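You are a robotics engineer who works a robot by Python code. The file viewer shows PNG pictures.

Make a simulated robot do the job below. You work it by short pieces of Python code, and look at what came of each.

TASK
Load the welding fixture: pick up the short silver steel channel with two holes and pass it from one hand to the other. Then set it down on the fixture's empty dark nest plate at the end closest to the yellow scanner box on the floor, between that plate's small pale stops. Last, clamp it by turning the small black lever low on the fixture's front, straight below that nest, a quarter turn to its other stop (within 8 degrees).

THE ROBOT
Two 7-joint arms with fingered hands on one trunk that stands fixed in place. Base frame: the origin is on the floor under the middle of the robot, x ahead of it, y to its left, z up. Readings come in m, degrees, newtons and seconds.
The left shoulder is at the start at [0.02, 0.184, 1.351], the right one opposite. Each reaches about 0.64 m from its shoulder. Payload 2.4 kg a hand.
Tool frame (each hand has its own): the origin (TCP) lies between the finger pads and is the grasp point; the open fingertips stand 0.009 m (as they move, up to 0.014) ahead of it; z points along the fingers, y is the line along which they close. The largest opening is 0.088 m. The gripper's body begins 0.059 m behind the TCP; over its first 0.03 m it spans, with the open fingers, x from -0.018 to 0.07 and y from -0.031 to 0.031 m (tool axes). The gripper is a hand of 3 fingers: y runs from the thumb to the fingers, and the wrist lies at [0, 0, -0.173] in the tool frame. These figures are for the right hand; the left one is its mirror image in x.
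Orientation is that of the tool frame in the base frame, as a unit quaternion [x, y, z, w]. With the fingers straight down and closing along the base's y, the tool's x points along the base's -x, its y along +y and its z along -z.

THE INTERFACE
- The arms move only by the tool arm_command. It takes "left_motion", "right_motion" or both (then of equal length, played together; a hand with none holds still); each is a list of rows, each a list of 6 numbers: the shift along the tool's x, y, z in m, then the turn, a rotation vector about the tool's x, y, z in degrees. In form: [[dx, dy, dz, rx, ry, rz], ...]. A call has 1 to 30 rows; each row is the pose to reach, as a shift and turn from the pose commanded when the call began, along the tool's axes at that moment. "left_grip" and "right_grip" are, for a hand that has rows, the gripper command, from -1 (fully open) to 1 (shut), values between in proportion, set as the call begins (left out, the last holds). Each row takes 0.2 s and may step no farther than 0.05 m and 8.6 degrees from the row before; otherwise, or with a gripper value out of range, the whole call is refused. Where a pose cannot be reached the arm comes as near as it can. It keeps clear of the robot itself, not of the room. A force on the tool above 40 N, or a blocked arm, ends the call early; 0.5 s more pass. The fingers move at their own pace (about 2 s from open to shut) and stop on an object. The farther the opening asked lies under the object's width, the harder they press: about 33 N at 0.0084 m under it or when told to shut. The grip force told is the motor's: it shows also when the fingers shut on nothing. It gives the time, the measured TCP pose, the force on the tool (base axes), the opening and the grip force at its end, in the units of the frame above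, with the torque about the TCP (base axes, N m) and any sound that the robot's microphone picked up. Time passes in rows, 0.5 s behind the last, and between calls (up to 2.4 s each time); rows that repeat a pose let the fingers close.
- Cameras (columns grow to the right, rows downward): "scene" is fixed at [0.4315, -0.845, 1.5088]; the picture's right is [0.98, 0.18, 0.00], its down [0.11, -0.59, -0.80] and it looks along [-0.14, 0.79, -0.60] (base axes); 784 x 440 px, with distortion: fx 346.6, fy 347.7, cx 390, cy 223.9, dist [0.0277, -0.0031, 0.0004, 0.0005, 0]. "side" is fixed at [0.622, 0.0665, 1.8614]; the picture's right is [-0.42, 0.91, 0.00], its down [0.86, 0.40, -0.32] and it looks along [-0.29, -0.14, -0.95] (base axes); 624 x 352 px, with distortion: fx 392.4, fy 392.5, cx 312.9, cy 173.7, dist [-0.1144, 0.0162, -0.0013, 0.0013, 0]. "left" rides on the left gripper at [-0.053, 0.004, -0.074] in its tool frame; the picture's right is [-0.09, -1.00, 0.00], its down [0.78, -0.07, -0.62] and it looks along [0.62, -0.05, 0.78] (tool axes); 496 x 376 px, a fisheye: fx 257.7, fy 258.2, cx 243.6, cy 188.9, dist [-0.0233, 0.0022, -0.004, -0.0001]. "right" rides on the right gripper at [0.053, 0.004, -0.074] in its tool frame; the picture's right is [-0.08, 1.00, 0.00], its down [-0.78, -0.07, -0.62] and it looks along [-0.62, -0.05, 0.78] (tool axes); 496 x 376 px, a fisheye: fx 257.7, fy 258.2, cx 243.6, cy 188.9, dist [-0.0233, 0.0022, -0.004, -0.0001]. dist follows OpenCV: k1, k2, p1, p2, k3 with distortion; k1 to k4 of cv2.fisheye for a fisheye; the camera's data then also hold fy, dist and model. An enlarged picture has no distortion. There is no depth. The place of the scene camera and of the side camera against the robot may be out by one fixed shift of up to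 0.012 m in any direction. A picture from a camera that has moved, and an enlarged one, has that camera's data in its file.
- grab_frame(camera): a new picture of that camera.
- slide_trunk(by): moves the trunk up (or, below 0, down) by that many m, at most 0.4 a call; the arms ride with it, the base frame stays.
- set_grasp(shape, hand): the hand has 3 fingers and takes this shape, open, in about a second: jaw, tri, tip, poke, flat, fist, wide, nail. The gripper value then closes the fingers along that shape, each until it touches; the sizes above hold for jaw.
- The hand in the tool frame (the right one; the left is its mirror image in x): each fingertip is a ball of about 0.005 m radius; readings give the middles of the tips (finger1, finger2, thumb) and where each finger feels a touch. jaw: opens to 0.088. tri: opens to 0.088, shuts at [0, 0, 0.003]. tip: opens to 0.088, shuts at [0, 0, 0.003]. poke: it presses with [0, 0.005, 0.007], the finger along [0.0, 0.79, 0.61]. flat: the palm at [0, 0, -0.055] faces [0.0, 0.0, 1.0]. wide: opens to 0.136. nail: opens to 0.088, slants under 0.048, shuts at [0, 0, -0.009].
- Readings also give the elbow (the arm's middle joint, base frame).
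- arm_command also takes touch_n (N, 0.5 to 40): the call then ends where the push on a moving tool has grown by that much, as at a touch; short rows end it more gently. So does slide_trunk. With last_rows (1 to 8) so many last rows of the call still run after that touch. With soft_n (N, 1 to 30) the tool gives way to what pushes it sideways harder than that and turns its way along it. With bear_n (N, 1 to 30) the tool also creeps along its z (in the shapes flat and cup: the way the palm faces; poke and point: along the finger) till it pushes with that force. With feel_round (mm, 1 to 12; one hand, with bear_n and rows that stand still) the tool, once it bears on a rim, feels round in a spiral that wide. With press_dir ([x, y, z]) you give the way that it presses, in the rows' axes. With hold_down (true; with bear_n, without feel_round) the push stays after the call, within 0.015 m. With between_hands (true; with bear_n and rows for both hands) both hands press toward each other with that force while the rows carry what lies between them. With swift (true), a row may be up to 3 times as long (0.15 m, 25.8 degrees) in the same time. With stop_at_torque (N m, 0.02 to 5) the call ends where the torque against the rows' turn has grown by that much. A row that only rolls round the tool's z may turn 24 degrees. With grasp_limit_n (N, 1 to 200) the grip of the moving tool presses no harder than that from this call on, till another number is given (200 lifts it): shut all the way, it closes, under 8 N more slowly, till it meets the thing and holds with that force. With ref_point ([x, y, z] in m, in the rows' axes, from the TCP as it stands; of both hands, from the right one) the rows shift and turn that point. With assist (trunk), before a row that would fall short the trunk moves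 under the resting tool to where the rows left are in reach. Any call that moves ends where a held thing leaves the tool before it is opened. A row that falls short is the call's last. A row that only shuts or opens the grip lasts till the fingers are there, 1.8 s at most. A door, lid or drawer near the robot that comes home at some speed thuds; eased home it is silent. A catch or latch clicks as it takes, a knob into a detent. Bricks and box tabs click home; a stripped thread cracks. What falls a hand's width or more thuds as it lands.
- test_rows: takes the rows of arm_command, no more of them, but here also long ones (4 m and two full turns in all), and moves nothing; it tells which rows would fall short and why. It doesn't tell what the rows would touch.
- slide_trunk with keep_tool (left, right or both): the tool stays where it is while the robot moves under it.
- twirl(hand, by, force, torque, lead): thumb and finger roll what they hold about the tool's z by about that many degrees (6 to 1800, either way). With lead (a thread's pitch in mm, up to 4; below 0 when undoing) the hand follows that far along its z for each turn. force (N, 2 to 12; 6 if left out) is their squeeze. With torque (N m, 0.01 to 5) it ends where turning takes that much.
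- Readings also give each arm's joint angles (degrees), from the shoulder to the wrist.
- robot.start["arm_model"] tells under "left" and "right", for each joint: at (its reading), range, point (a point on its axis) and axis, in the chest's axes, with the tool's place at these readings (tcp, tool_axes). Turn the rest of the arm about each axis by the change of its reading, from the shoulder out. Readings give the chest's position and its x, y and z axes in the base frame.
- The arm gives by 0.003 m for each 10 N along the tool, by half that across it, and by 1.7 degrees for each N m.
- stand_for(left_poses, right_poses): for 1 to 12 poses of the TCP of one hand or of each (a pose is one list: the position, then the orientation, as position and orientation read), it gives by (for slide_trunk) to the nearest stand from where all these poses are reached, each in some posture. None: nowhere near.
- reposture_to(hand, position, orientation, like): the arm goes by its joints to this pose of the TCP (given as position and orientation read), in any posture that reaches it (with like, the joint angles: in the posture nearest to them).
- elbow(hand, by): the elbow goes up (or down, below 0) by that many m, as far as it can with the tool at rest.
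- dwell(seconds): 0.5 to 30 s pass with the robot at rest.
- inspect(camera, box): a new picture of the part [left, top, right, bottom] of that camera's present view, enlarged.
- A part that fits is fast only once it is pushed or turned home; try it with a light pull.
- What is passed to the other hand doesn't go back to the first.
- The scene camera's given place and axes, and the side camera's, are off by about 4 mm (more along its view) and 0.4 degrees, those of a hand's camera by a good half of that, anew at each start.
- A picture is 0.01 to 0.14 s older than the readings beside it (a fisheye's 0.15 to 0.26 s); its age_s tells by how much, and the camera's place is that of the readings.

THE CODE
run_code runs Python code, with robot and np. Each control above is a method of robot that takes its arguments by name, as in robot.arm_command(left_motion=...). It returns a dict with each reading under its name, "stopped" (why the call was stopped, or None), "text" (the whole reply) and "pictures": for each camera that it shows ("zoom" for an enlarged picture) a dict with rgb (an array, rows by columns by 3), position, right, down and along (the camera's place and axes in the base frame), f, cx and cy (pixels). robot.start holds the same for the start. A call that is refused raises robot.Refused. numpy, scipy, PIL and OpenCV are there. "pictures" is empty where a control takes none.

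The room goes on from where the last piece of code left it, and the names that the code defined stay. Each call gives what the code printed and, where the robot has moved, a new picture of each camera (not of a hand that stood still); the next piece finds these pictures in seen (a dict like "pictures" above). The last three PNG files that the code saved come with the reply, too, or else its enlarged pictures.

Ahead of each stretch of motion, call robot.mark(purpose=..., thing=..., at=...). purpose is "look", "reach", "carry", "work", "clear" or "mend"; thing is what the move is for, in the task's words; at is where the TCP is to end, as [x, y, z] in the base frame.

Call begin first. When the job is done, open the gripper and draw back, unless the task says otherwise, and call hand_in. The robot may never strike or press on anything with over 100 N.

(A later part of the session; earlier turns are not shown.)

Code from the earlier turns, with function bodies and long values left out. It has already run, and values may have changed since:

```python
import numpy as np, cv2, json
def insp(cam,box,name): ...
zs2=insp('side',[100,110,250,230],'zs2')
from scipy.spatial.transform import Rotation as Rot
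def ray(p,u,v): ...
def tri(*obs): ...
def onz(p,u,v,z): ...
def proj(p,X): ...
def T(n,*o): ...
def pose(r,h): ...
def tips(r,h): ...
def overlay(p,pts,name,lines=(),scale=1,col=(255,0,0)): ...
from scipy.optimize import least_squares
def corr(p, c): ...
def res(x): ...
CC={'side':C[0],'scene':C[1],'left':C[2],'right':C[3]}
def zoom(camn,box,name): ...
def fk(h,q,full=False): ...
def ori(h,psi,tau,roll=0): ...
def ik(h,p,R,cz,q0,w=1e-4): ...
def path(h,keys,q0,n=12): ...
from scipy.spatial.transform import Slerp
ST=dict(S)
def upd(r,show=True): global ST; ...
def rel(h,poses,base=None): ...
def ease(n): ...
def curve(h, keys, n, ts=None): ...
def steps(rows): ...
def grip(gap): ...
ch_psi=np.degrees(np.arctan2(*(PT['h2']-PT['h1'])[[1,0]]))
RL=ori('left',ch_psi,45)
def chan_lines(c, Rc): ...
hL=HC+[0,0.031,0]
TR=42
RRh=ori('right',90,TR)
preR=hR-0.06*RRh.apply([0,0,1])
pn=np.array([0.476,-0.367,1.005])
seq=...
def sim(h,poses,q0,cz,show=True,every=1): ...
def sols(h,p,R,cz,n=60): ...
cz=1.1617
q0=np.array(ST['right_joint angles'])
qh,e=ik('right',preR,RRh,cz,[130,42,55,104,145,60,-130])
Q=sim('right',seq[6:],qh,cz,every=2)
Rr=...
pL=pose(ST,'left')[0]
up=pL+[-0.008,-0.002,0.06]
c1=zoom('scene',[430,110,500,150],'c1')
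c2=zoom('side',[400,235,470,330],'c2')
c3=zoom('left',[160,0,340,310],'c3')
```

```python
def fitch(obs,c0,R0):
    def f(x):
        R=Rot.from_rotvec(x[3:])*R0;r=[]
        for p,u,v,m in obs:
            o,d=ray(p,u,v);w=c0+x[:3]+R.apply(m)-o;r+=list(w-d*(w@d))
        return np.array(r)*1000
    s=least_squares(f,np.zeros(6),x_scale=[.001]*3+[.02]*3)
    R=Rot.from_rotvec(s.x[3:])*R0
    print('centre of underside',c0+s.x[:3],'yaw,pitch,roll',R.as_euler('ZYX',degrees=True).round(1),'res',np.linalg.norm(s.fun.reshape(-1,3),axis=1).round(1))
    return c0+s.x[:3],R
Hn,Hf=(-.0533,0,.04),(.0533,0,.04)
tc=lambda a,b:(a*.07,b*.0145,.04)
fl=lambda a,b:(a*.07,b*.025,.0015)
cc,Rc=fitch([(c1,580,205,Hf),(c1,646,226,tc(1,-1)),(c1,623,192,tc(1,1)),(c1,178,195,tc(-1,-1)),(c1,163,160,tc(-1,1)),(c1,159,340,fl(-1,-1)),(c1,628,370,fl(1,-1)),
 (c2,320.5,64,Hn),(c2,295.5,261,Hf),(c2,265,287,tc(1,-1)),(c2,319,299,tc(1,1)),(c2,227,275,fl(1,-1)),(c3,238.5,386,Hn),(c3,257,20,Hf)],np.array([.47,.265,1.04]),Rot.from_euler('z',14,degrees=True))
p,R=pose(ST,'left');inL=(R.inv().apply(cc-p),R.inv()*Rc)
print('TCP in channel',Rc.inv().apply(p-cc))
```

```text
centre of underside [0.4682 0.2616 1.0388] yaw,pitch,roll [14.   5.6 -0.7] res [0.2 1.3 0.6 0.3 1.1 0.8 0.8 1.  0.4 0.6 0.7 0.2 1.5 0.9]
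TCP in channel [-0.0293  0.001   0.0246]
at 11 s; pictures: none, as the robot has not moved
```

```python
RLh=ori('left',-90,45)
cH=hL+RLh.apply(inL[0]);RcH=RLh*inL[1]
hR=cH+RcH.apply([0.028,0,0.0235]);print(cH,RcH.as_euler('ZYX',degrees=True),hR)
preR=hR-0.085*RRh.apply([0,0,1])
qh,e=ik('right',preR,RRh,cz,[122,47,70,104,140,60,-135]);print(qh,e)
robot.mark(purpose='reach',thing='short silver steel channel',at=hR.tolist())
r=upd(robot.reposture_to(hand='right',position=preR.tolist(),orientation=RRh.as_quat().tolist(),like=qh.tolist()))
pL=pose(ST,'left')[0]
cl=curve('left',[(pL,(ch_psi,45,0)),([0.385,0.17,1.10],(-35,45,0)),(hL,(-90,45,0))],20)
rowsL=rel('left',cl);print(steps(rowsL));print(robot.test_rows(left_motion=rowsL)['text'])
seq=[(hR,RRh)]+curve('right',[(hR,(90,TR,0)),([0.38,-0.22,1.13],(10,TR,0)),(pn+[0,0,0.07],(-83,TR,0))],20)+[(pn,ori('right',-83,TR))]
print(robot.test_rows(right_motion=rel('right',seq))['text'])
```

```text
[0.3289 0.0042 1.0727] [-89.9884   5.4215  -0.2688] [ 0.329  -0.0259  1.0935]
[ 124.7677   49.2541   72.4464  101.1666  142.4546   63.8537 -136.1095] 2.772095330593564e-06
clock: 14.4
left_position: [0.4421, 0.2563, 1.0659]
left_orientation: [-0.114, 0.918, 0.043, 0.378]
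left_contact_force: [-0.3, -1.0, -1.9]
left_moment: [-0.03, 0.09, -0.01]
left_finger_gap: 0.0304
left_grasp_force: 32.4
left_shape: jaw
left_fingertips: [[-0.0079, 0.0194, 0.0027], [0.0075, 0.019, 0.003], [-0.0004, -0.0197, 0.0019]]
left_touch: [[-0.0079, 0.0168, 0.0032], [0.0075, 0.0166, 0.0032], [0.0002, -0.0176, 0.002]]
left_joint angles: [142.4, 38.4, 23.0, 110.0, 65.2, 40.0, 2.6]
left_elbow: [0.1573, 0.3247, 1.3019]
right_position: [0.3298, -0.082, 1.1574]
right_orientation: [0.66, 0.66, 0.254, -0.253]
right_contact_force: [-0.3, 0.6, 0.8]
right_moment: [0.0, -0.02, -0.01]
right_finger_gap: 0.0879
right_grasp_force: 0.1
right_shape: jaw
right_fingertips: [[0.008, 0.0493, 0.0038], [-0.0079, 0.0493, 0.0038], [-0.0004, -0.0499, 0.0033]]
right_joint angles: [124.2, 49.4, 73.3, 101.1, 142.0, 64.1, -135.9]
right_elbow: [0.1687, -0.3502, 1.2516]
trunk travel left (down, up): [-0.374, 0.456]
chest position: [0.0004, 0.0002, 1.1619]
chest axes: [[1.0, 0.0, -0.0004], [0.0, 1.0, -0.0001], [0.0004, 0.0001, 1.0]]
(np.float64(0.0169), np.float64(6.74))
every row is in reach
left fingertips at the last pose, as now bent (base frame): [[0.347, 0.023, 1.102], [0.347, 0.034, 1.091], [0.308, 0.029, 1.097]]
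every row is in reach
right fingertips at the last pose, as now bent (base frame): [[0.428, -0.382, 1.007], [0.426, -0.371, 0.996], [0.525, -0.364, 1.002]]
at 14 s; pictures: scene, right, side
```

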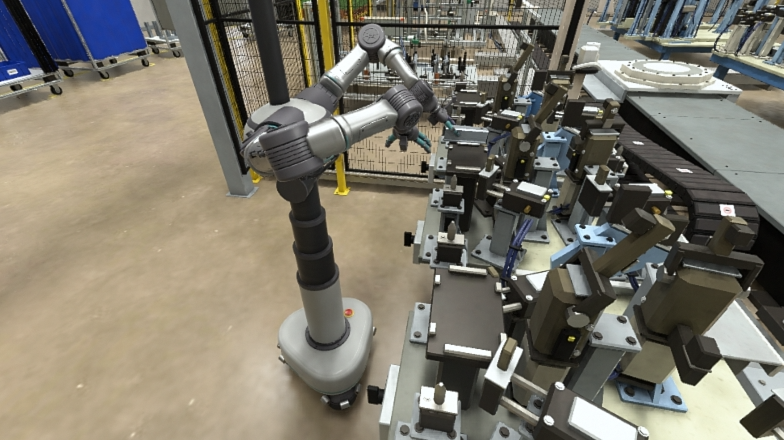

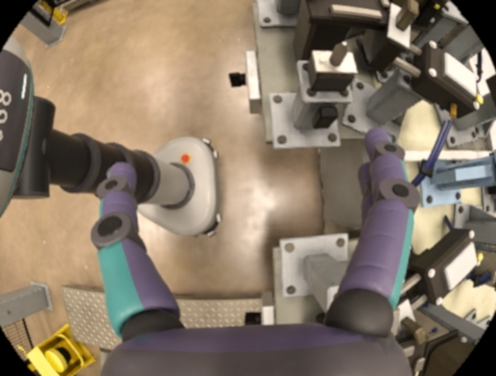

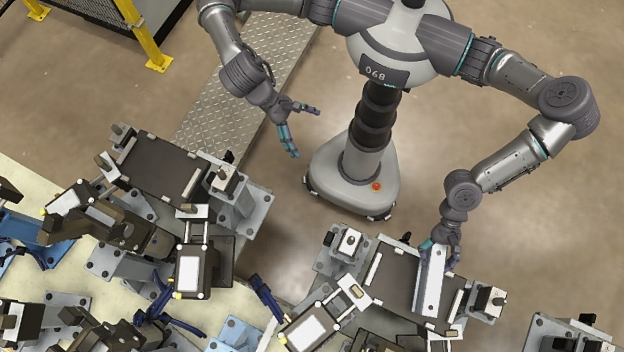

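```python
robot.mark(purpose='carry',thing='short silver steel channel',at=hL.tolist())
r=upd(robot.arm_command(left_motion=rowsL))
p,R=pose(ST,'left');cH=p+R.apply(inL[0]);RcH=R*inL[1]
d1=zoom('side',[290,90,420,200],'d1')
d2=zoom('right',[120,20,380,280],'d2')
pts,L=chan_lines(cH,RcH)
overlay(d1,pts,'d1',L);overlay(d2,pts,'d2',L)
```

```text
clock: 18.8
left_position: [0.3285, 0.0303, 1.098]
left_orientation: [0.656, 0.651, -0.271, 0.269]
left_contact_force: [-0.1, -0.1, -2.0]
left_moment: [0.05, -0.02, -0.03]
left_finger_gap: 0.0304
left_grasp_force: 33.0
left_shape: jaw
left_fingertips: [[-0.0079, 0.0194, 0.0027], [0.0075, 0.019, 0.003], [-0.0004, -0.0197, 0.0019]]
left_touch: [[-0.0075, 0.0168, 0.0033], [0.0081, 0.0169, 0.003], [-0.0005, -0.0177, 0.0013]]
left_joint angles: [118.9, 42.5, 66.9, 107.3, 140.3, 45.4, -136.0]
left_elbow: [0.1945, 0.3275, 1.2478]
right_position: [0.3299, -0.0821, 1.1571]
right_orientation: [0.66, 0.66, 0.255, -0.253]
right_contact_force: [-0.2, -0.3, -0.4]
right_moment: [0.01, -0.01, 0.05]
right_finger_gap: 0.0879
right_grasp_force: 0.0
right_shape: jaw
right_fingertips: [[0.008, 0.0493, 0.0038], [-0.0079, 0.0493, 0.0038], [-0.0004, -0.0499, 0.0033]]
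right_joint angles: [124.2, 49.4, 73.2, 101.1, 142.0, 64.1, -135.8]
right_elbow: [0.1687, -0.3502, 1.2516]
left joints allow a turn about the tool's z of: [50.0, -320.0]
trunk travel left (down, up): [-0.374, 0.456]
chest position: [0.0004, 0.0001, 1.1619]
chest axes: [[1.0, 0.0, -0.0004], [0.0, 1.0, 0.0], [0.0004, 0.0, 1.0]]
at 19 s; pictures: scene, left, side, d1.png, d2.png
```

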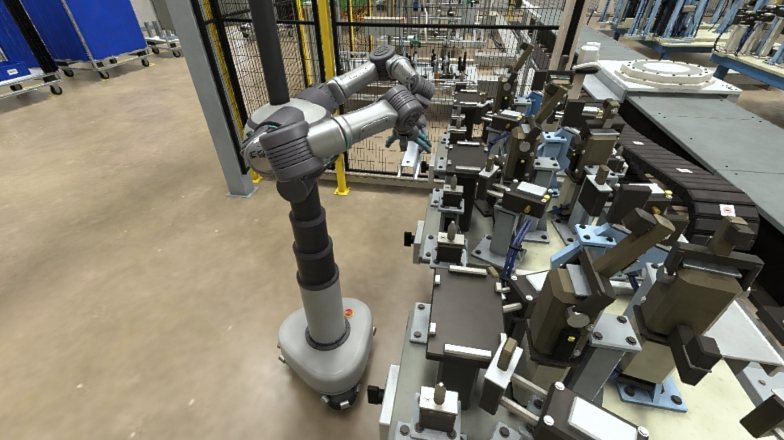

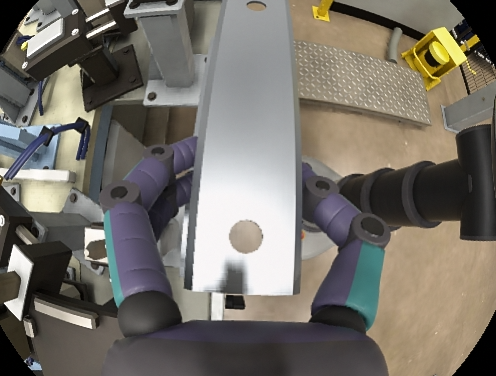

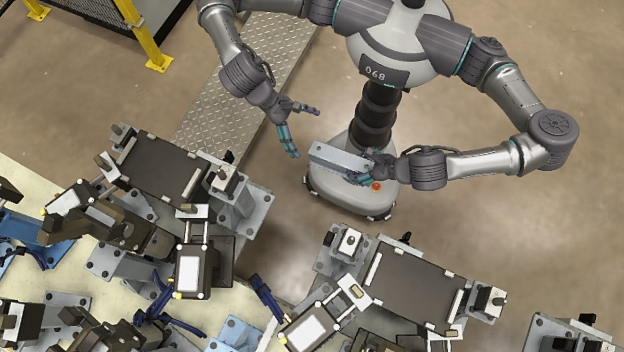

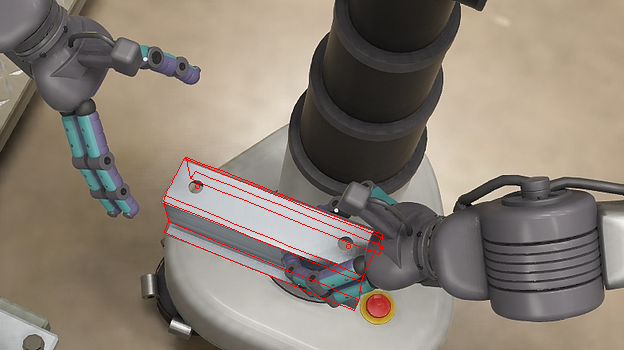

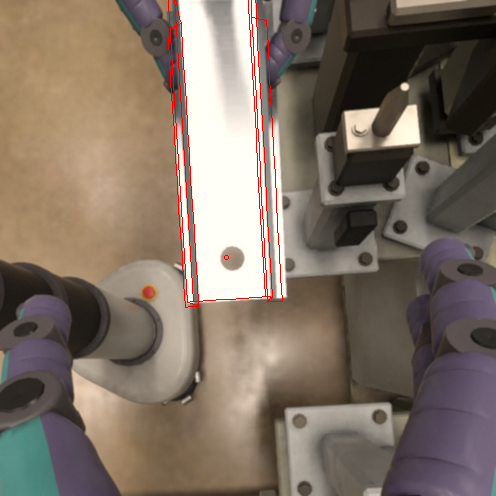

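```python
d3=zoom('scene',[385,135,445,185],'d3')
d4=zoom('side',[300,130,385,190],'d4')
d5=zoom('left',[160,0,340,310],'d5')
```

```text
at 19 s; pictures: d3.png, d4.png, d5.png
```

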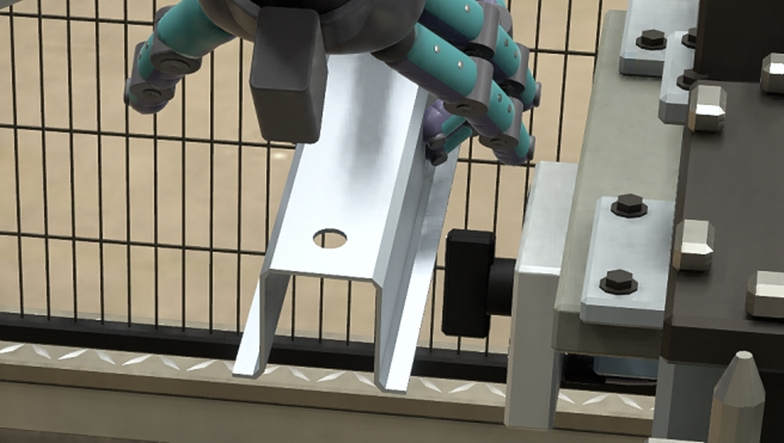

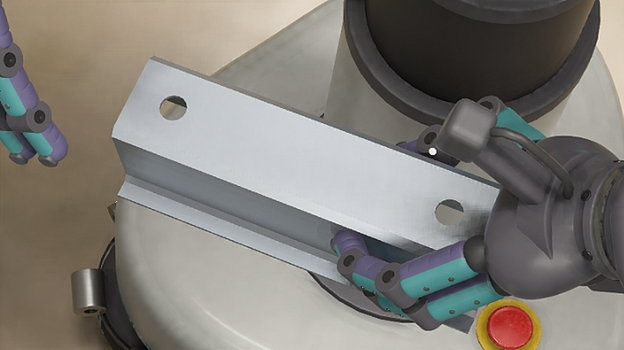

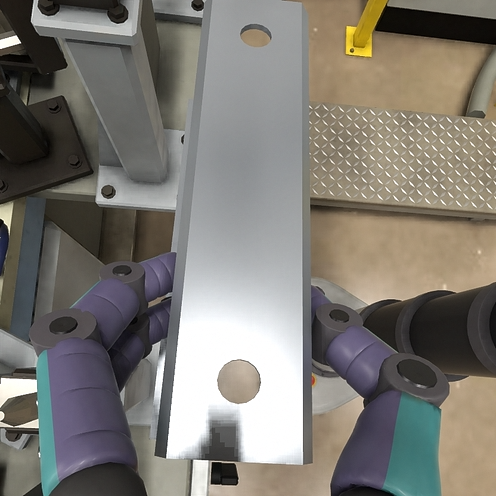

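```python
obs=[(d3,329.5,238,Hf),(d3,270,268,tc(1,-1)),(d3,374,279,tc(1,1)),(d3,232,374,fl(1,-1)),(d3,406,392,fl(1,1)),
 (d4,173.5,108,Hf),(d4,449.5,212,Hn),(d4,151,58,tc(1,-1)),(d4,114,128,tc(1,1)),(d4,117,196,fl(1,1)),
 (d5,239,381,Hn),(d5,256,36,Hf),(d5,166,459,tc(-1,1)),(d5,302,464,tc(-1,-1)),(d2,232,258,Hf)]
cH,RcH=fitch(obs,cH,RcH)
print('left TCP in channel',RcH.inv().apply(pose(ST,'left')[0]-cH))
# left camera alone, then and now
_=fitch([o for o in obs if o[0] is d5],cH,RcH)
```

```text
centre of underside [0.3267 0.004  1.0705] yaw,pitch,roll [-90.7   8.7  -1.3] res [0.9 0.7 0.2 0.9 0.1 0.5 0.9 1.  0.3 0.9 1.  0.8 0.7 1.3 2.8]
left TCP in channel [-0.0302  0.0009  0.0232]
centre of underside [0.3303 0.0032 1.0697] yaw,pitch,roll [-90.4   8.8   3.2] res [0.1 0.  0.1 0. ]
at 19 s; pictures: none, as the robot has not moved
```

```python
pLh=pose(ST,'left')[0]
RcH2=Rot.from_euler('ZYX',[-90.5,8.7,0],degrees=True)
cH2=pLh-RcH2.apply([-0.0302,0,0.0232])
hR=cH2+RcH2.apply([0.017,0,0.0235]);RRh=ori('right',89.5,48)
pR=pose(ST,'right')[0]
cr=curve('right',[(pR,(90,42,0)),(hR,(89.5,48,0))],8)
rows=rel('right',cr);print(hR,steps(rows))
print(robot.test_rows(right_motion=rows)['text'])
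print(tips(ST,'left'))
```

```text
[ 0.3281 -0.0164  1.0912] (np.float64(0.0149), np.float64(0.96))
every row is in reach
right fingertips at the last pose, as now bent (base frame): [[0.376, -0.009, 1.094], [0.376, -0.02, 1.082], [0.277, -0.015, 1.089]]
[[0.3478 0.0227 1.1017]
 [0.3475 0.0334 1.0906]
 [0.3088 0.0288 1.0969]]
at 19 s; pictures: scene, side
```

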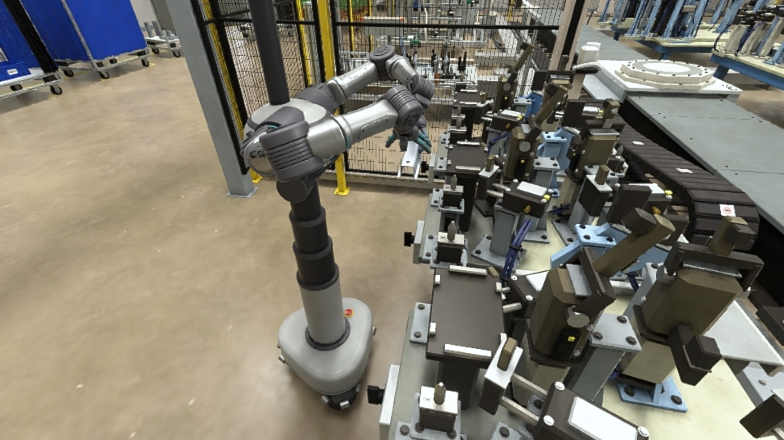

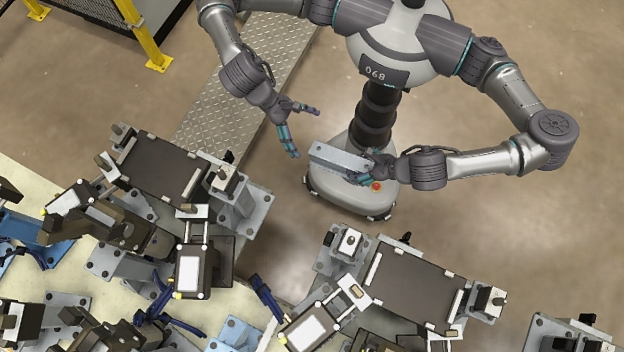

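```python
robot.mark(purpose='reach',thing='short silver steel channel',at=hR.tolist())
r=upd(robot.arm_command(right_motion=rows,right_grip=grip(0.058)),False)
print(r['stopped'],r['right_position'],r['right_contact_force'],r['left_contact_force'],r['right_finger_gap'])
if not r['stopped'] and np.linalg.norm(r['right_contact_force'])<3 and np.linalg.norm(np.array(r['right_position'])-hR)<0.004:
    r=upd(robot.arm_command(right_motion=[[0]*6],right_grip=1))
```

```text
None [0.3265, -0.0182, 1.0895] [0.6, 0.2, 0.2] [-0.1, -0.4, -2.6] 0.0564
clock: 22.7
left_position: [0.3285, 0.0304, 1.0981]
left_orientation: [0.655, 0.652, -0.271, 0.269]
left_contact_force: [0.0, 0.0, -1.5]
left_mean force: [-0.24, 0.06, -2.18]
left_moment: [0.04, 0.02, 0.04]
left_finger_gap: 0.0304
left_grasp_force: 33.1
left_shape: jaw
left_fingertips: [[-0.0079, 0.0194, 0.0027], [0.0075, 0.019, 0.003], [-0.0004, -0.0197, 0.0019]]
left_touch: [[-0.007, 0.017, 0.0027], [0.0082, 0.0165, 0.0036], [-0.0001, -0.0181, 0.0018]]
left_joint angles: [118.9, 42.5, 66.9, 107.3, 140.3, 45.3, -136.0]
left_elbow: [0.1924, 0.3268, 1.2468]
right_position: [0.3266, -0.0183, 1.0896]
right_orientation: [0.65, 0.643, 0.286, -0.286]
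right_contact_force: [1.1, 0.7, 0.3]
right_mean force: [0.32, 0.18, 0.04]
right_moment: [-0.01, 0.0, -0.02]
right_finger_gap: 0.0299
right_grasp_force: 33.0
right_shape: jaw
right_fingertips: [[0.0084, 0.0203, 0.0028], [-0.008, 0.0192, 0.0033], [0.0001, -0.0203, 0.0018]]
right_touch: [[0.0081, 0.0173, 0.0028], [-0.0086, 0.0166, 0.0032], [0.0002, -0.018, 0.0018]]
right_joint angles: [113.5, 42.5, 70.8, 108.5, 136.2, 42.1, -133.0]
right_elbow: [0.2012, -0.3281, 1.2317]
right joints allow a turn about the tool's z of: [320.0, -50.0]
trunk travel left (down, up): [-0.374, 0.456]
chest position: [0.0004, 0.0001, 1.1619]
chest axes: [[1.0, 0.0, -0.0004], [0.0, 1.0, 0.0], [0.0004, 0.0, 1.0]]
at 23 s; pictures: scene, right, side
```

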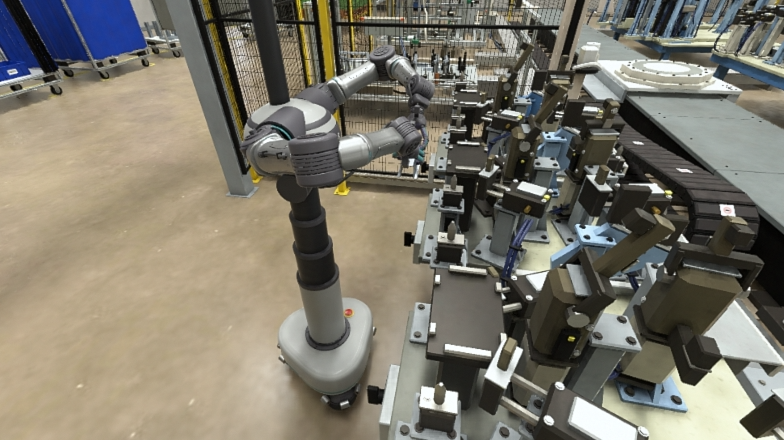

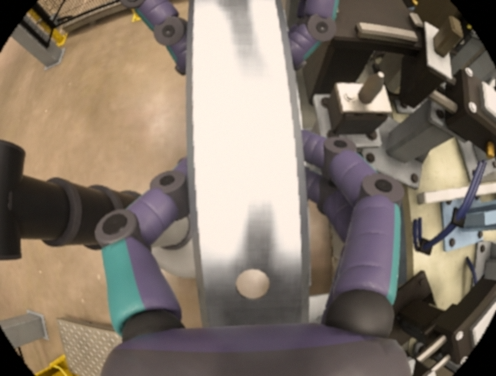

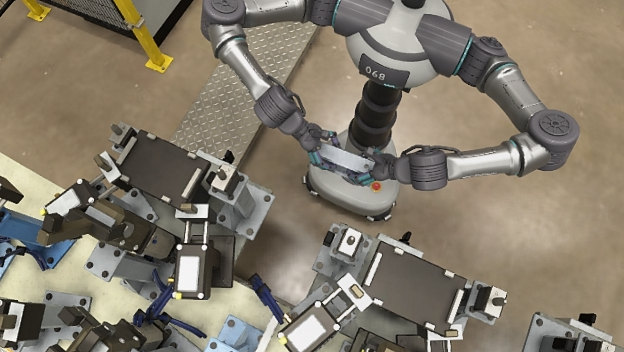

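```python
pLh=pose(ST,'left')[0];park=np.array([0.26,0.19,1.17])
back=pLh-0.06*RLh.apply([0,0,1])
cl=curve('left',[(pLh,(-90,45,0)),(back,(-90,45,0)),(park,(-70,45,0))],10)
rowsL=rel('left',cl);print(steps(rowsL));t=robot.test_rows(left_motion=rowsL)['text'];print(t)
assert 'every row' in t
robot.mark(purpose='clear',thing='short silver steel channel',at=park.tolist())
r=upd(robot.arm_command(left_motion=[[0]*6],left_grip=grip(0.062)),False)
print(r['stopped'],r['left_finger_gap'],r['right_finger_gap'],r.get('left_touch'),r['right_touch'],r['right_contact_force'])
if r['left_finger_gap']>0.055 and r['right_finger_gap']>0.027:
    r=upd(robot.arm_command(left_motion=rowsL,left_grip=-1))
e1=zoom('side',[290,120,385,190],'e1');e2=zoom('right',[150,0,350,330],'e2');e3=zoom('scene',[385,135,445,185],'e3')
```

```text
(np.float64(0.0253), np.float64(4.31))
every row is in reach
left fingertips at the last pose, as now bent (base frame): [[0.28, 0.189, 1.174], [0.276, 0.2, 1.163], [0.241, 0.182, 1.169]]
None 0.0586 0.0295 None [[0.0085, 0.0171, 0.0035], [-0.0078, 0.018, 0.0031], [-0.0001, -0.018, 0.0018]] [-0.8, 0.4, 0.7]
clock: 27.0
left_position: [0.2584, 0.1899, 1.1708]
left_orientation: [0.529, 0.757, -0.219, 0.316]
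left_contact_force: [0.2, -0.1, 0.4]
left_moment: [-0.02, 0.0, -0.02]
left_finger_gap: 0.0873
left_grasp_force: 0.1
left_shape: jaw
left_fingertips: [[-0.008, 0.0494, 0.0041], [0.0083, 0.0489, 0.0033], [0.0, -0.0503, 0.0031]]
left_joint angles: [146.0, 84.7, 66.7, 123.3, 132.8, 73.2, -116.0]
left_elbow: [0.0554, 0.4213, 1.1922]
right_position: [0.3266, -0.0183, 1.0892]
right_orientation: [0.65, 0.644, 0.285, -0.286]
right_contact_force: [0.4, 0.6, -0.7]
right_moment: [-0.04, 0.01, 0.05]
right_finger_gap: 0.0296
right_grasp_force: 32.6
right_shape: jaw
right_fingertips: [[0.0084, 0.0203, 0.0028], [-0.008, 0.0192, 0.0033], [0.0001, -0.0203, 0.0018]]
right_touch: [[0.0083, 0.0177, 0.0028], [-0.0078, 0.0172, 0.0031], [0.0002, -0.0178, 0.0019]]
right_joint angles: [113.4, 42.5, 70.7, 108.5, 136.2, 42.0, -133.1]
right_elbow: [0.2014, -0.3264, 1.2346]
left joints allow a turn about the tool's z of: [50.0, -290.0]
trunk travel left (down, up): [-0.374, 0.456]
chest position: [0.0004, 0.0002, 1.1623]
chest axes: [[1.0, 0.0, -0.0004], [0.0, 1.0, -0.0001], [0.0004, 0.0001, 1.0]]
at 27 s; pictures: scene, left, side, e1.png, e2.png, e3.png
```

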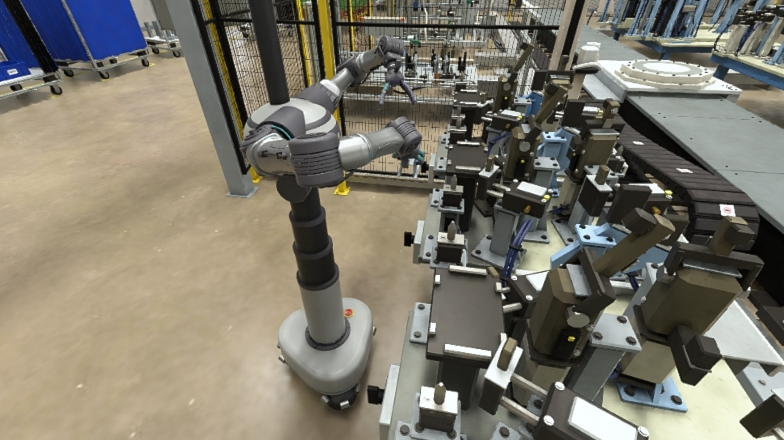

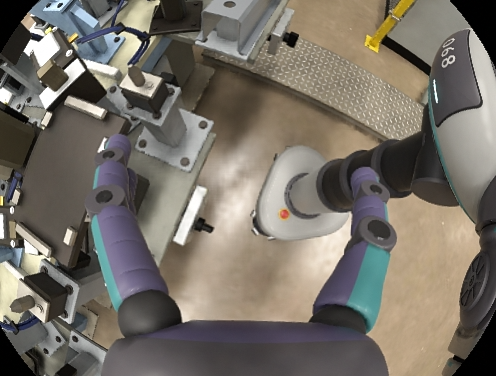

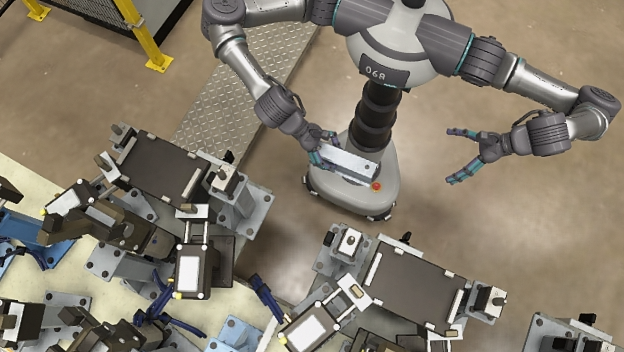

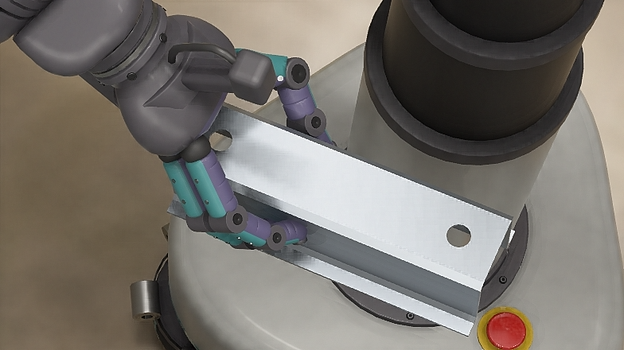

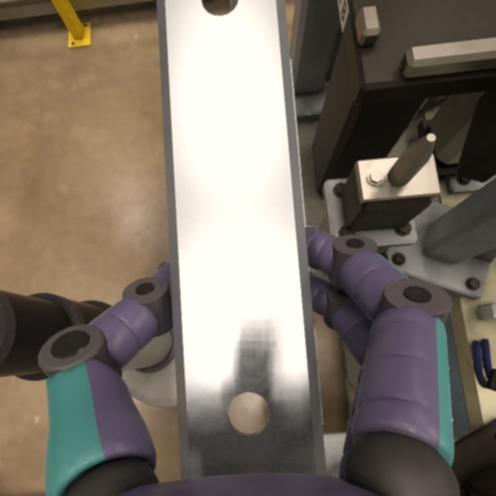

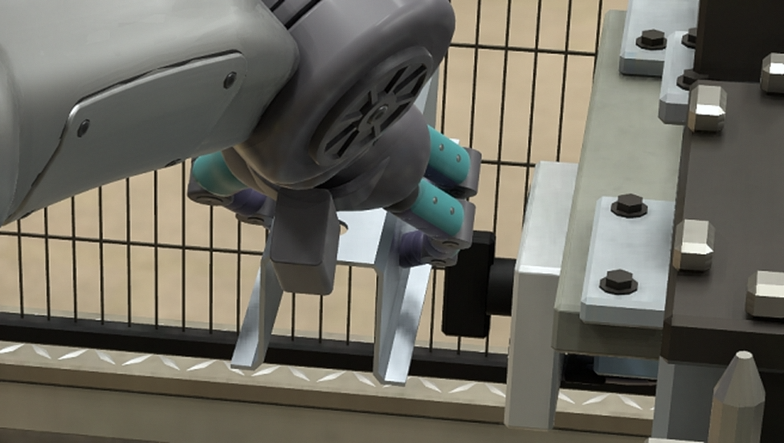

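```python
obs=[(e1,459,236,Hn),(e1,221,141,Hf),(e1,511,222,tc(-1,-1)),(e1,483,284,tc(-1,1)),(e1,469,335,fl(-1,1)),(e1,167,211,fl(1,1)),
 (e2,249,413,Hf),(e2,219.5,2,Hn),(e3,231,366,fl(1,-1)),(e3,405,384,fl(1,1)),(e3,376,265,tc(1,1))]
cR,RcR=fitch(obs,cH,RcH)
p,R=pose(ST,'right');print('TCP in channel',RcR.inv().apply(p-cR))
inR=(R.inv().apply(cR-p),R.inv()*RcR)
def tcp_for(c,yaw):
    Rc=Rot.from_euler('z',yaw,degrees=True);R=Rc*inR[1].inv()
    return np.array(c)-R.apply(inR[0]),R
NC=np.array([0.481,-0.397,0.9805]);NY=97.5
pn,Rn=tcp_for(NC,NY);z=Rn.apply([0,0,1]);print(pn,'psi',np.degrees(np.arctan2(z[1],z[0])),'tau',np.degrees(np.arccos(-z[2])),'y axis',Rn.apply([0,1,0]))
for dz in(0,.04,.07):
    w=pn-0.173*z+[0,0,dz];print(w,np.linalg.norm(w-[0.02,-0.1844,1.162]))
psiN=np.degrees(np.arctan2(z[1],z[0]));tauN=np.degrees(np.arccos(-z[2]))
pR=pose(ST,'right')[0]
hov=pn+[0,0,0.045]
kr=[(pR,(89.5,48,0)),([0.345,-0.17,1.125],(35,45,0)),([0.42,-0.335,1.12],(-50,tauN,0)),(hov,(psiN,tauN,0))]
cr=curve('right',kr,30);rows=rel('right',cr);print(steps(rows))
print(robot.test_rows(right_motion=rows)['text'])
print(robot.test_rows(right_motion=rel('right',cr[1:]+[(pn,Rn)]))['text'])
Q=sim('right',cr,ST['right_joint angles'],cz,every=3)
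```

```text
centre of underside [0.3261 0.0034 1.0706] yaw,pitch,roll [-90.4   5.7  -2.5] res [0.9 0.9 0.4 0.4 0.3 0.8 2.1 1.3 1.3 0.2 0.5]
TCP in channel [ 0.0197 -0.0002  0.0207]
[ 0.4786 -0.3774  1.0012] psi -85.04177526575394 tau 41.92176032555642 y axis [-0.9908 -0.1295  0.0389]
[ 0.4686 -0.2622  1.1299] 0.45648150568922075
[ 0.4686 -0.2622  1.1699] 0.45541951130196245
[ 0.4686 -0.2622  1.1999] 0.4569251644998155
(np.float64(0.0176), np.float64(7.56))
every row is in reach
right fingertips at the last pose, as now bent (base frame): [[0.46, -0.386, 1.049], [0.46, -0.374, 1.039], [0.499, -0.376, 1.045]]
every row is in reach
right fingertips at the last pose, as now bent (base frame): [[0.46, -0.386, 1.005], [0.459, -0.375, 0.994], [0.499, -0.375, 0.999]]
0 [ 115.   45.   69.  111.  135.   40. -131.] 0.0000 [ 0.19 -0.34  1.23]
3 [ 125.   52.   62.  118.  128.   37. -117.] 0.0000 [ 0.16 -0.36  1.24]
6 [137.  61.  53. 124. 116.  37. -96.] 0.0000 [ 0.12 -0.38  1.25]
9 [148.  67.  46. 128.  99.  44. -71.] 0.0000 [ 0.09 -0.4   1.25]
12 [153.  70.  43. 129.  84.  54. -46.] 0.0000 [ 0.08 -0.4   1.24]
15 [153.  66.  41. 125.  76.  63. -26.] 0.0000 [ 0.09 -0.4   1.25]
18 [148.  57.  39. 115.  74.  70.  -9.] 0.0000 [ 0.11 -0.38  1.27]
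21 [141.  47.  39. 100.  77.  75.   3.] 0.0000 [ 0.15 -0.35  1.28]
24 [129.  38.  40.  80.  82.  78.  10.] 0.0000 [ 0.19 -0.32  1.27]
27 [114.  28.  41.  55.  87.  80.  11.] 0.0000 [ 0.23 -0.28  1.23]
at 27 s; pictures: scene, side
```

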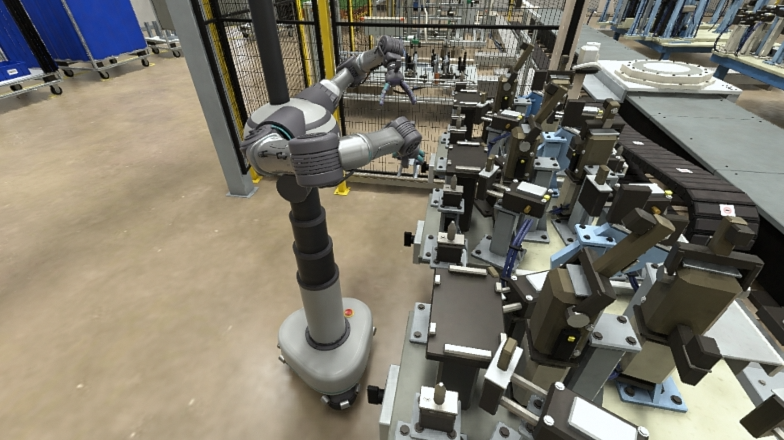

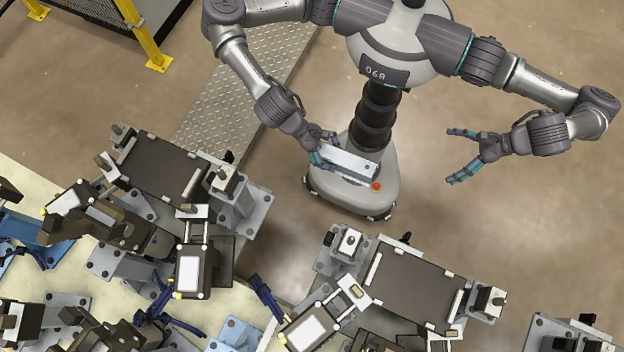

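```python
NC=np.array([0.480,-0.398,0.9805]);NY=98.5
pn,Rn=tcp_for(NC,NY);z=Rn.apply([0,0,1])
psiN=np.degrees(np.arctan2(z[1],z[0]))+1.5;tauN=np.degrees(np.arccos(-z[2]))+1
hov=pn+[0,0,0.04]
kr=[(pR,(89.5,48,0)),([0.345,-0.17,1.125],(35,45,0)),([0.42,-0.335,1.12],(-50,tauN,0)),(hov,(psiN,tauN,0))]
cr=curve('right',kr,30);rows=rel('right',cr);print(steps(rows),psiN,tauN)
g=np.array([[x,y,zz] for x in np.linspace(-.07,.07,15) for y in(-.025,0,.025) for zz in(0,.04)])
body=np.vstack([inR[0]+inR[1].apply(g),[[-.045,y,zz] for y in(-.012,.012) for zz in(-.07,-.086,-.102)],[[-.045,0,zz] for zz in(-.15,-.173,-.2)]])
for n,o in dict(pin=[0.449,-0.235,1.061],clamp=[0.544,-0.511,1.047],pin2=[0.4486,-0.5648,1.0]).items():
    print(n,min(np.linalg.norm(p+R.apply(body)-o,axis=1).min() for p,R in cr).round(3),np.linalg.norm(pn+Rn.apply(body)-o,axis=1).min().round(3))
t=robot.test_rows(right_motion=rows)['text'];print(t);assert 'every row' in t
robot.mark(purpose='carry',thing='short silver steel channel to the empty dark nest plate',at=pn.tolist())
r=upd(robot.arm_command(right_motion=rows))
f1=zoom('scene',[415,235,525,365],'f1');f2=zoom('side',[105,110,235,220],'f2');f3=zoom('right',[150,0,350,330],'f3')
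```

```text
(np.float64(0.0177), np.float64(7.45)) -82.54177526575394 42.921760325556434
pin 0.046 0.027
clamp 0.059 0.062
pin2 0.098 0.097
every row is in reach
right fingertips at the last pose, as now bent (base frame): [[0.459, -0.388, 1.044], [0.458, -0.376, 1.033], [0.498, -0.376, 1.04]]
clock: 33.5
left_position: [0.2586, 0.1895, 1.1708]
left_orientation: [0.53, 0.756, -0.219, 0.315]
left_contact_force: [1.1, 0.2, 0.1]
left_moment: [-0.02, -0.02, 0.04]
left_finger_gap: 0.0873
left_grasp_force: 0.1
left_shape: jaw
left_fingertips: [[-0.008, 0.0494, 0.0041], [0.0083, 0.0489, 0.0033], [0.0, -0.0503, 0.0031]]
left_joint angles: [145.9, 84.6, 66.7, 123.3, 132.8, 73.1, -116.1]
left_elbow: [0.0564, 0.4205, 1.1956]
right_position: [0.4779, -0.3771, 1.0406]
right_orientation: [0.701, -0.614, 0.276, 0.237]
right_contact_force: [0.5, 0.3, -2.0]
right_moment: [0.02, 0.01, -0.02]
right_finger_gap: 0.0295
right_grasp_force: 33.3
right_shape: jaw
right_fingertips: [[0.0084, 0.0203, 0.0028], [-0.008, 0.0192, 0.0033], [0.0001, -0.0203, 0.0018]]
right_touch: [[0.0078, 0.0164, 0.0033], [-0.0087, 0.0168, 0.0026], [-0.0005, -0.0177, 0.0018]]
right_joint angles: [106.3, 24.2, 41.2, 42.7, 88.4, 78.2, 9.2]
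right_elbow: [0.2402, -0.2646, 1.208]
right joints allow a turn about the tool's z of: [160.0, -180.0]
trunk travel left (down, up): [-0.374, 0.456]
chest position: [-0.0, 0.0002, 1.1601]
chest axes: [[1.0, 0.0, -0.0003], [0.0, 1.0, 0.0001], [0.0003, -0.0001, 1.0]]
at 33 s; pictures: scene, right, side, f1.png, f2.png, f3.png
```

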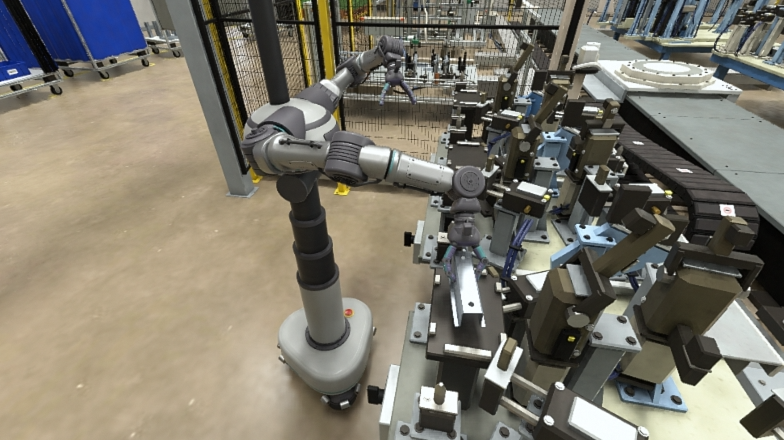

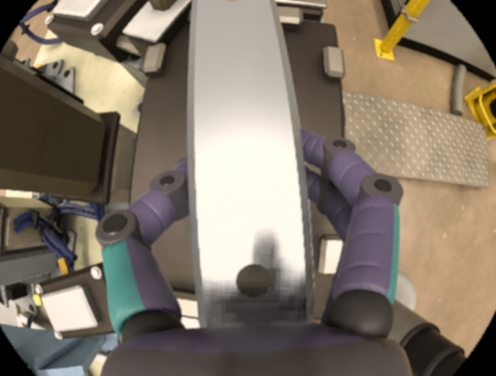

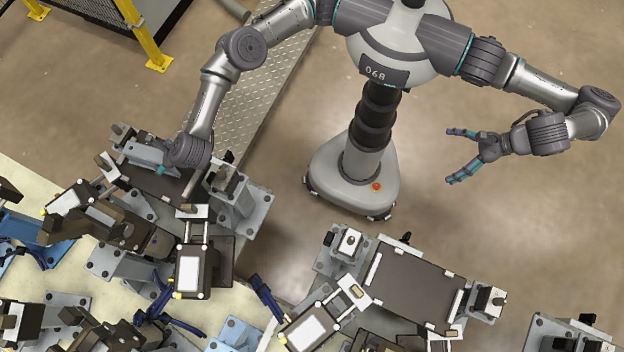

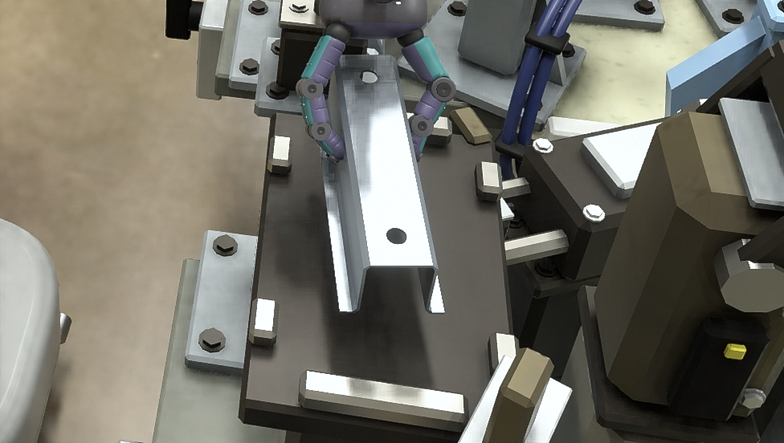

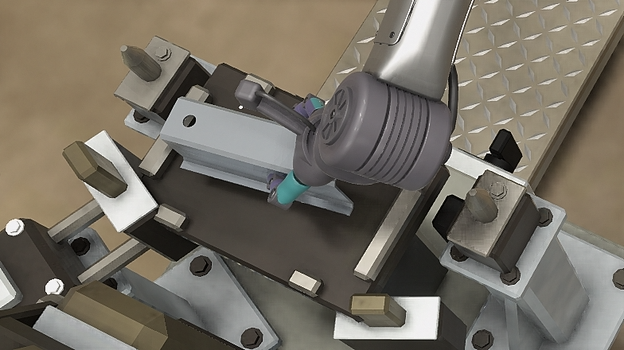

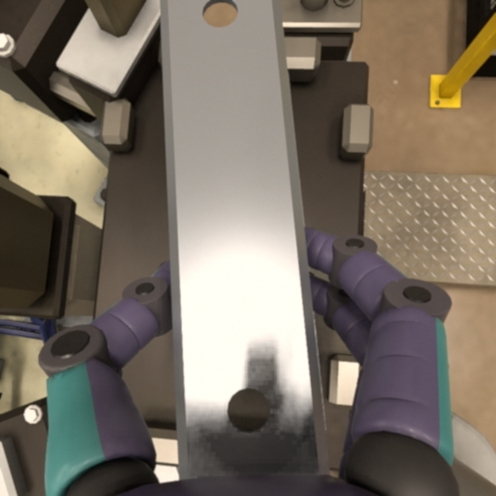

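```python
p,R=pose(ST,'right')
obs=[(f1,396.5,236,Hn),(f1,369,77,Hf),(f1,369,266,tc(-1,1)),(f1,433,267,tc(-1,-1)),(f1,339,311,fl(-1,1)),(f1,445,313,fl(-1,-1)),
(f2,189,121,Hn),(f2,180,97,tc(-1,1)),(f2,165,129,tc(-1,-1)),(f2,181,168,fl(-1,-1)),(f2,349,215,fl(1,-1)),(f3,220.5,13,Hn),(f3,249,410,Hf)]
cR,RcR=fitch(obs,p+R.apply(inR[0]),R*inR[1])
print('TCP in channel',RcR.inv().apply(p-cR),'pred',p+R.apply(inR[0]),(R*inR[1]).as_euler('ZYX',degrees=True))
inR=(R.inv().apply(cR-p),R.inv()*RcR)
for NC,NY in[([0.480,-0.398,0.9805],98.5),([0.483,-0.398,0.9805],98.5),([0.481,-0.398,0.9805],97)]:
    pn,Rn=tcp_for(NC,NY);z=Rn.apply([0,0,1]);w=pn-0.173*z
    print(pn,np.degrees(np.arccos(-z[2])),np.linalg.norm(w-[0.02,-0.1844,1.160]),np.linalg.norm(pn+Rn.apply(body)-[0.449,-0.235,1.061],axis=1).min(),rel('right',[(pn,Rn)]))
    print(robot.test_rows(right_motion=rel('right',[(pn-[0,0,.003],Rn)]))['text'])
print('plate corners',T('A',(f1,246,405),(corr(zs2,CC['side']),215,58)))
```

```text
centre of underside [ 0.4804 -0.3948  1.0175] yaw,pitch,roll [97.9 -3.9 -2.2] res [0.5 0.5 0.2 0.7 0.9 0.7 0.9 0.8 3.8 1.6 0.4 3.5 1.4]
TCP in channel [ 0.0194 -0.0008  0.0219] pred [ 0.4813 -0.3968  1.0202] [97.7681  0.7778 -2.612 ]
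[ 0.4779 -0.3787  1.0024] 46.59061884284042 0.4505260856034417 0.016795370203511628 [[-0.02476489972977306, 0.00043075008938686627, 0.029187938334692905, -1.129961480655578, 3.922425205118655, -1.9341855120631253]]
every row is in reach
right fingertips at the last pose, as now bent (base frame): [[0.459, -0.389, 1.004], [0.458, -0.378, 0.993], [0.497, -0.377, 0.998]]
[ 0.4809 -0.3787  1.0024] 46.59061884284042 0.45347929890880867 0.018881747855202743 [[-0.024481915703920245, -0.002542000129950389, 0.02947547298398313, -1.129961480655578, 3.922425205118655, -1.9341855120631253]]
every row is in reach
right fingertips at the last pose, as now bent (base frame): [[0.462, -0.389, 1.004], [0.461, -0.378, 0.993], [0.5, -0.378, 0.998]]
[ 0.4794 -0.3786  1.0024] 46.59061884284042 0.4551731102307594 0.020403163327375226 [[-0.02465737906194834, -0.0010686632477557721, 0.029300532035793497, -2.1834785045510325, 3.904043891588365, -0.8660530569597887]]
every row is in reach
right fingertips at the last pose, as now bent (base frame): [[0.46, -0.389, 1.004], [0.459, -0.378, 0.993], [0.499, -0.378, 0.998]]
A [ 0.4234 -0.5041  0.9788] [0.0007 0.0007]
plate corners [ 0.4234 -0.5041  0.9788]
at 33 s; pictures: scene, side
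```

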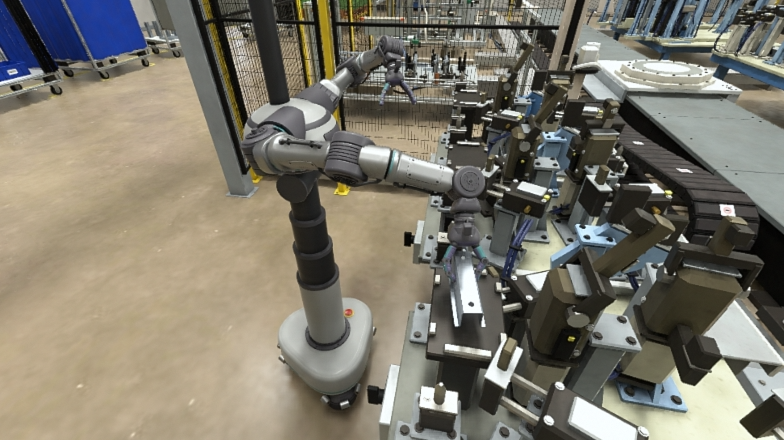

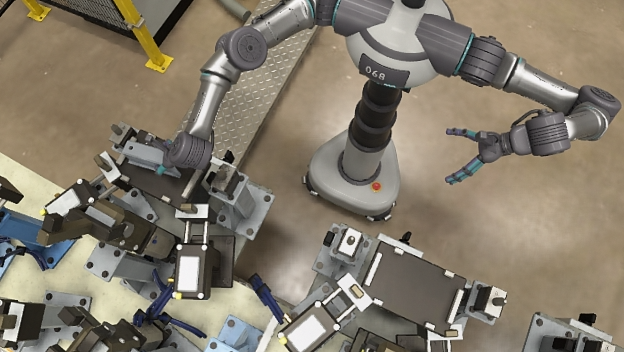

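```python
pn,Rn=tcp_for([0.482,-0.400,0.9805],98)
Rn=Rn*Rot.from_euler('y',-1.5,degrees=True)
z=Rn.apply([0,0,1]);print(pn,np.degrees(np.arccos(-z[2])))
p,R=pose(ST,'right');sl=Slerp([0,1],Rot.concatenate([R,Rn]))
mid=pn+[0,0,0.012]
seq=[(p+(mid-p)*s,sl(s)) for s in(0.2,0.45,0.7,0.9,1.0)]+[(pn+[0,0,dz],Rn) for dz in np.arange(0.009,-0.0075,-0.002)]
rows=rel('right',seq);t=robot.test_rows(right_motion=rows)['text'];print(t);assert 'every row' in t
robot.mark(purpose='carry',thing='short silver steel channel onto the nest plate',at=pn.tolist())
r=upd(robot.arm_command(right_motion=rows,touch_n=4))
g1=zoom('scene',[415,235,525,365],'g1');g2=zoom('side',[105,110,235,220],'g2');g3=zoom('right',[150,0,350,330],'g3')
```

```text
[ 0.4801 -0.3807  1.0024] 45.09202792422728
every row is in reach
right fingertips at the last pose, as now bent (base frame): [[0.461, -0.391, 1.0], [0.46, -0.38, 0.989], [0.5, -0.38, 0.994]]
clock: 36.7
left_position: [0.2586, 0.1897, 1.1708]
left_orientation: [0.53, 0.756, -0.219, 0.315]
left_contact_force: [0.1, -0.3, -0.4]
left_moment: [0.02, -0.05, 0.0]
left_finger_gap: 0.0873
left_grasp_force: 0.1
left_shape: jaw
left_fingertips: [[-0.008, 0.0494, 0.0041], [0.0083, 0.0489, 0.0033], [0.0, -0.0503, 0.0031]]
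left_joint angles: [145.9, 84.6, 66.7, 123.3, 132.8, 73.1, -116.1]
left_elbow: [0.0564, 0.4205, 1.1956]
right_position: [0.4812, -0.3796, 1.0022]
right_orientation: [0.7, -0.602, 0.278, 0.265]
right_contact_force: [-0.3, -1.0, -0.8]
right_moment: [0.06, -0.08, -0.04]
right_finger_gap: 0.0295
right_grasp_force: 32.6
right_shape: jaw
right_fingertips: [[0.0082, 0.0186, 0.0029], [-0.008, 0.0192, 0.0033], [0.0001, -0.0203, 0.0018]]
right_touch: [[0.0081, 0.0167, 0.0031], [-0.0075, 0.0168, 0.0034], [-0.0002, -0.0182, 0.002]]
right_joint angles: [97.8, 20.4, 40.6, 33.9, 87.7, 76.0, 7.8]
right_elbow: [0.2515, -0.2523, 1.1747]
right joints allow a turn about the tool's z of: [160.0, -180.0]
trunk travel left (down, up): [-0.375, 0.455]
chest position: [-0.0, 0.0003, 1.16]
chest axes: [[1.0, 0.0001, -0.0003], [-0.0001, 1.0, 0.0], [0.0003, 0.0, 1.0]]
stopped in row 13 (right hand): the force on the tool changed by as much as was asked; the commanded pose now lies on the row's line, as far along as the tool got
at 37 s; pictures: scene, right, side, g1.png, g2.png, g3.png
```

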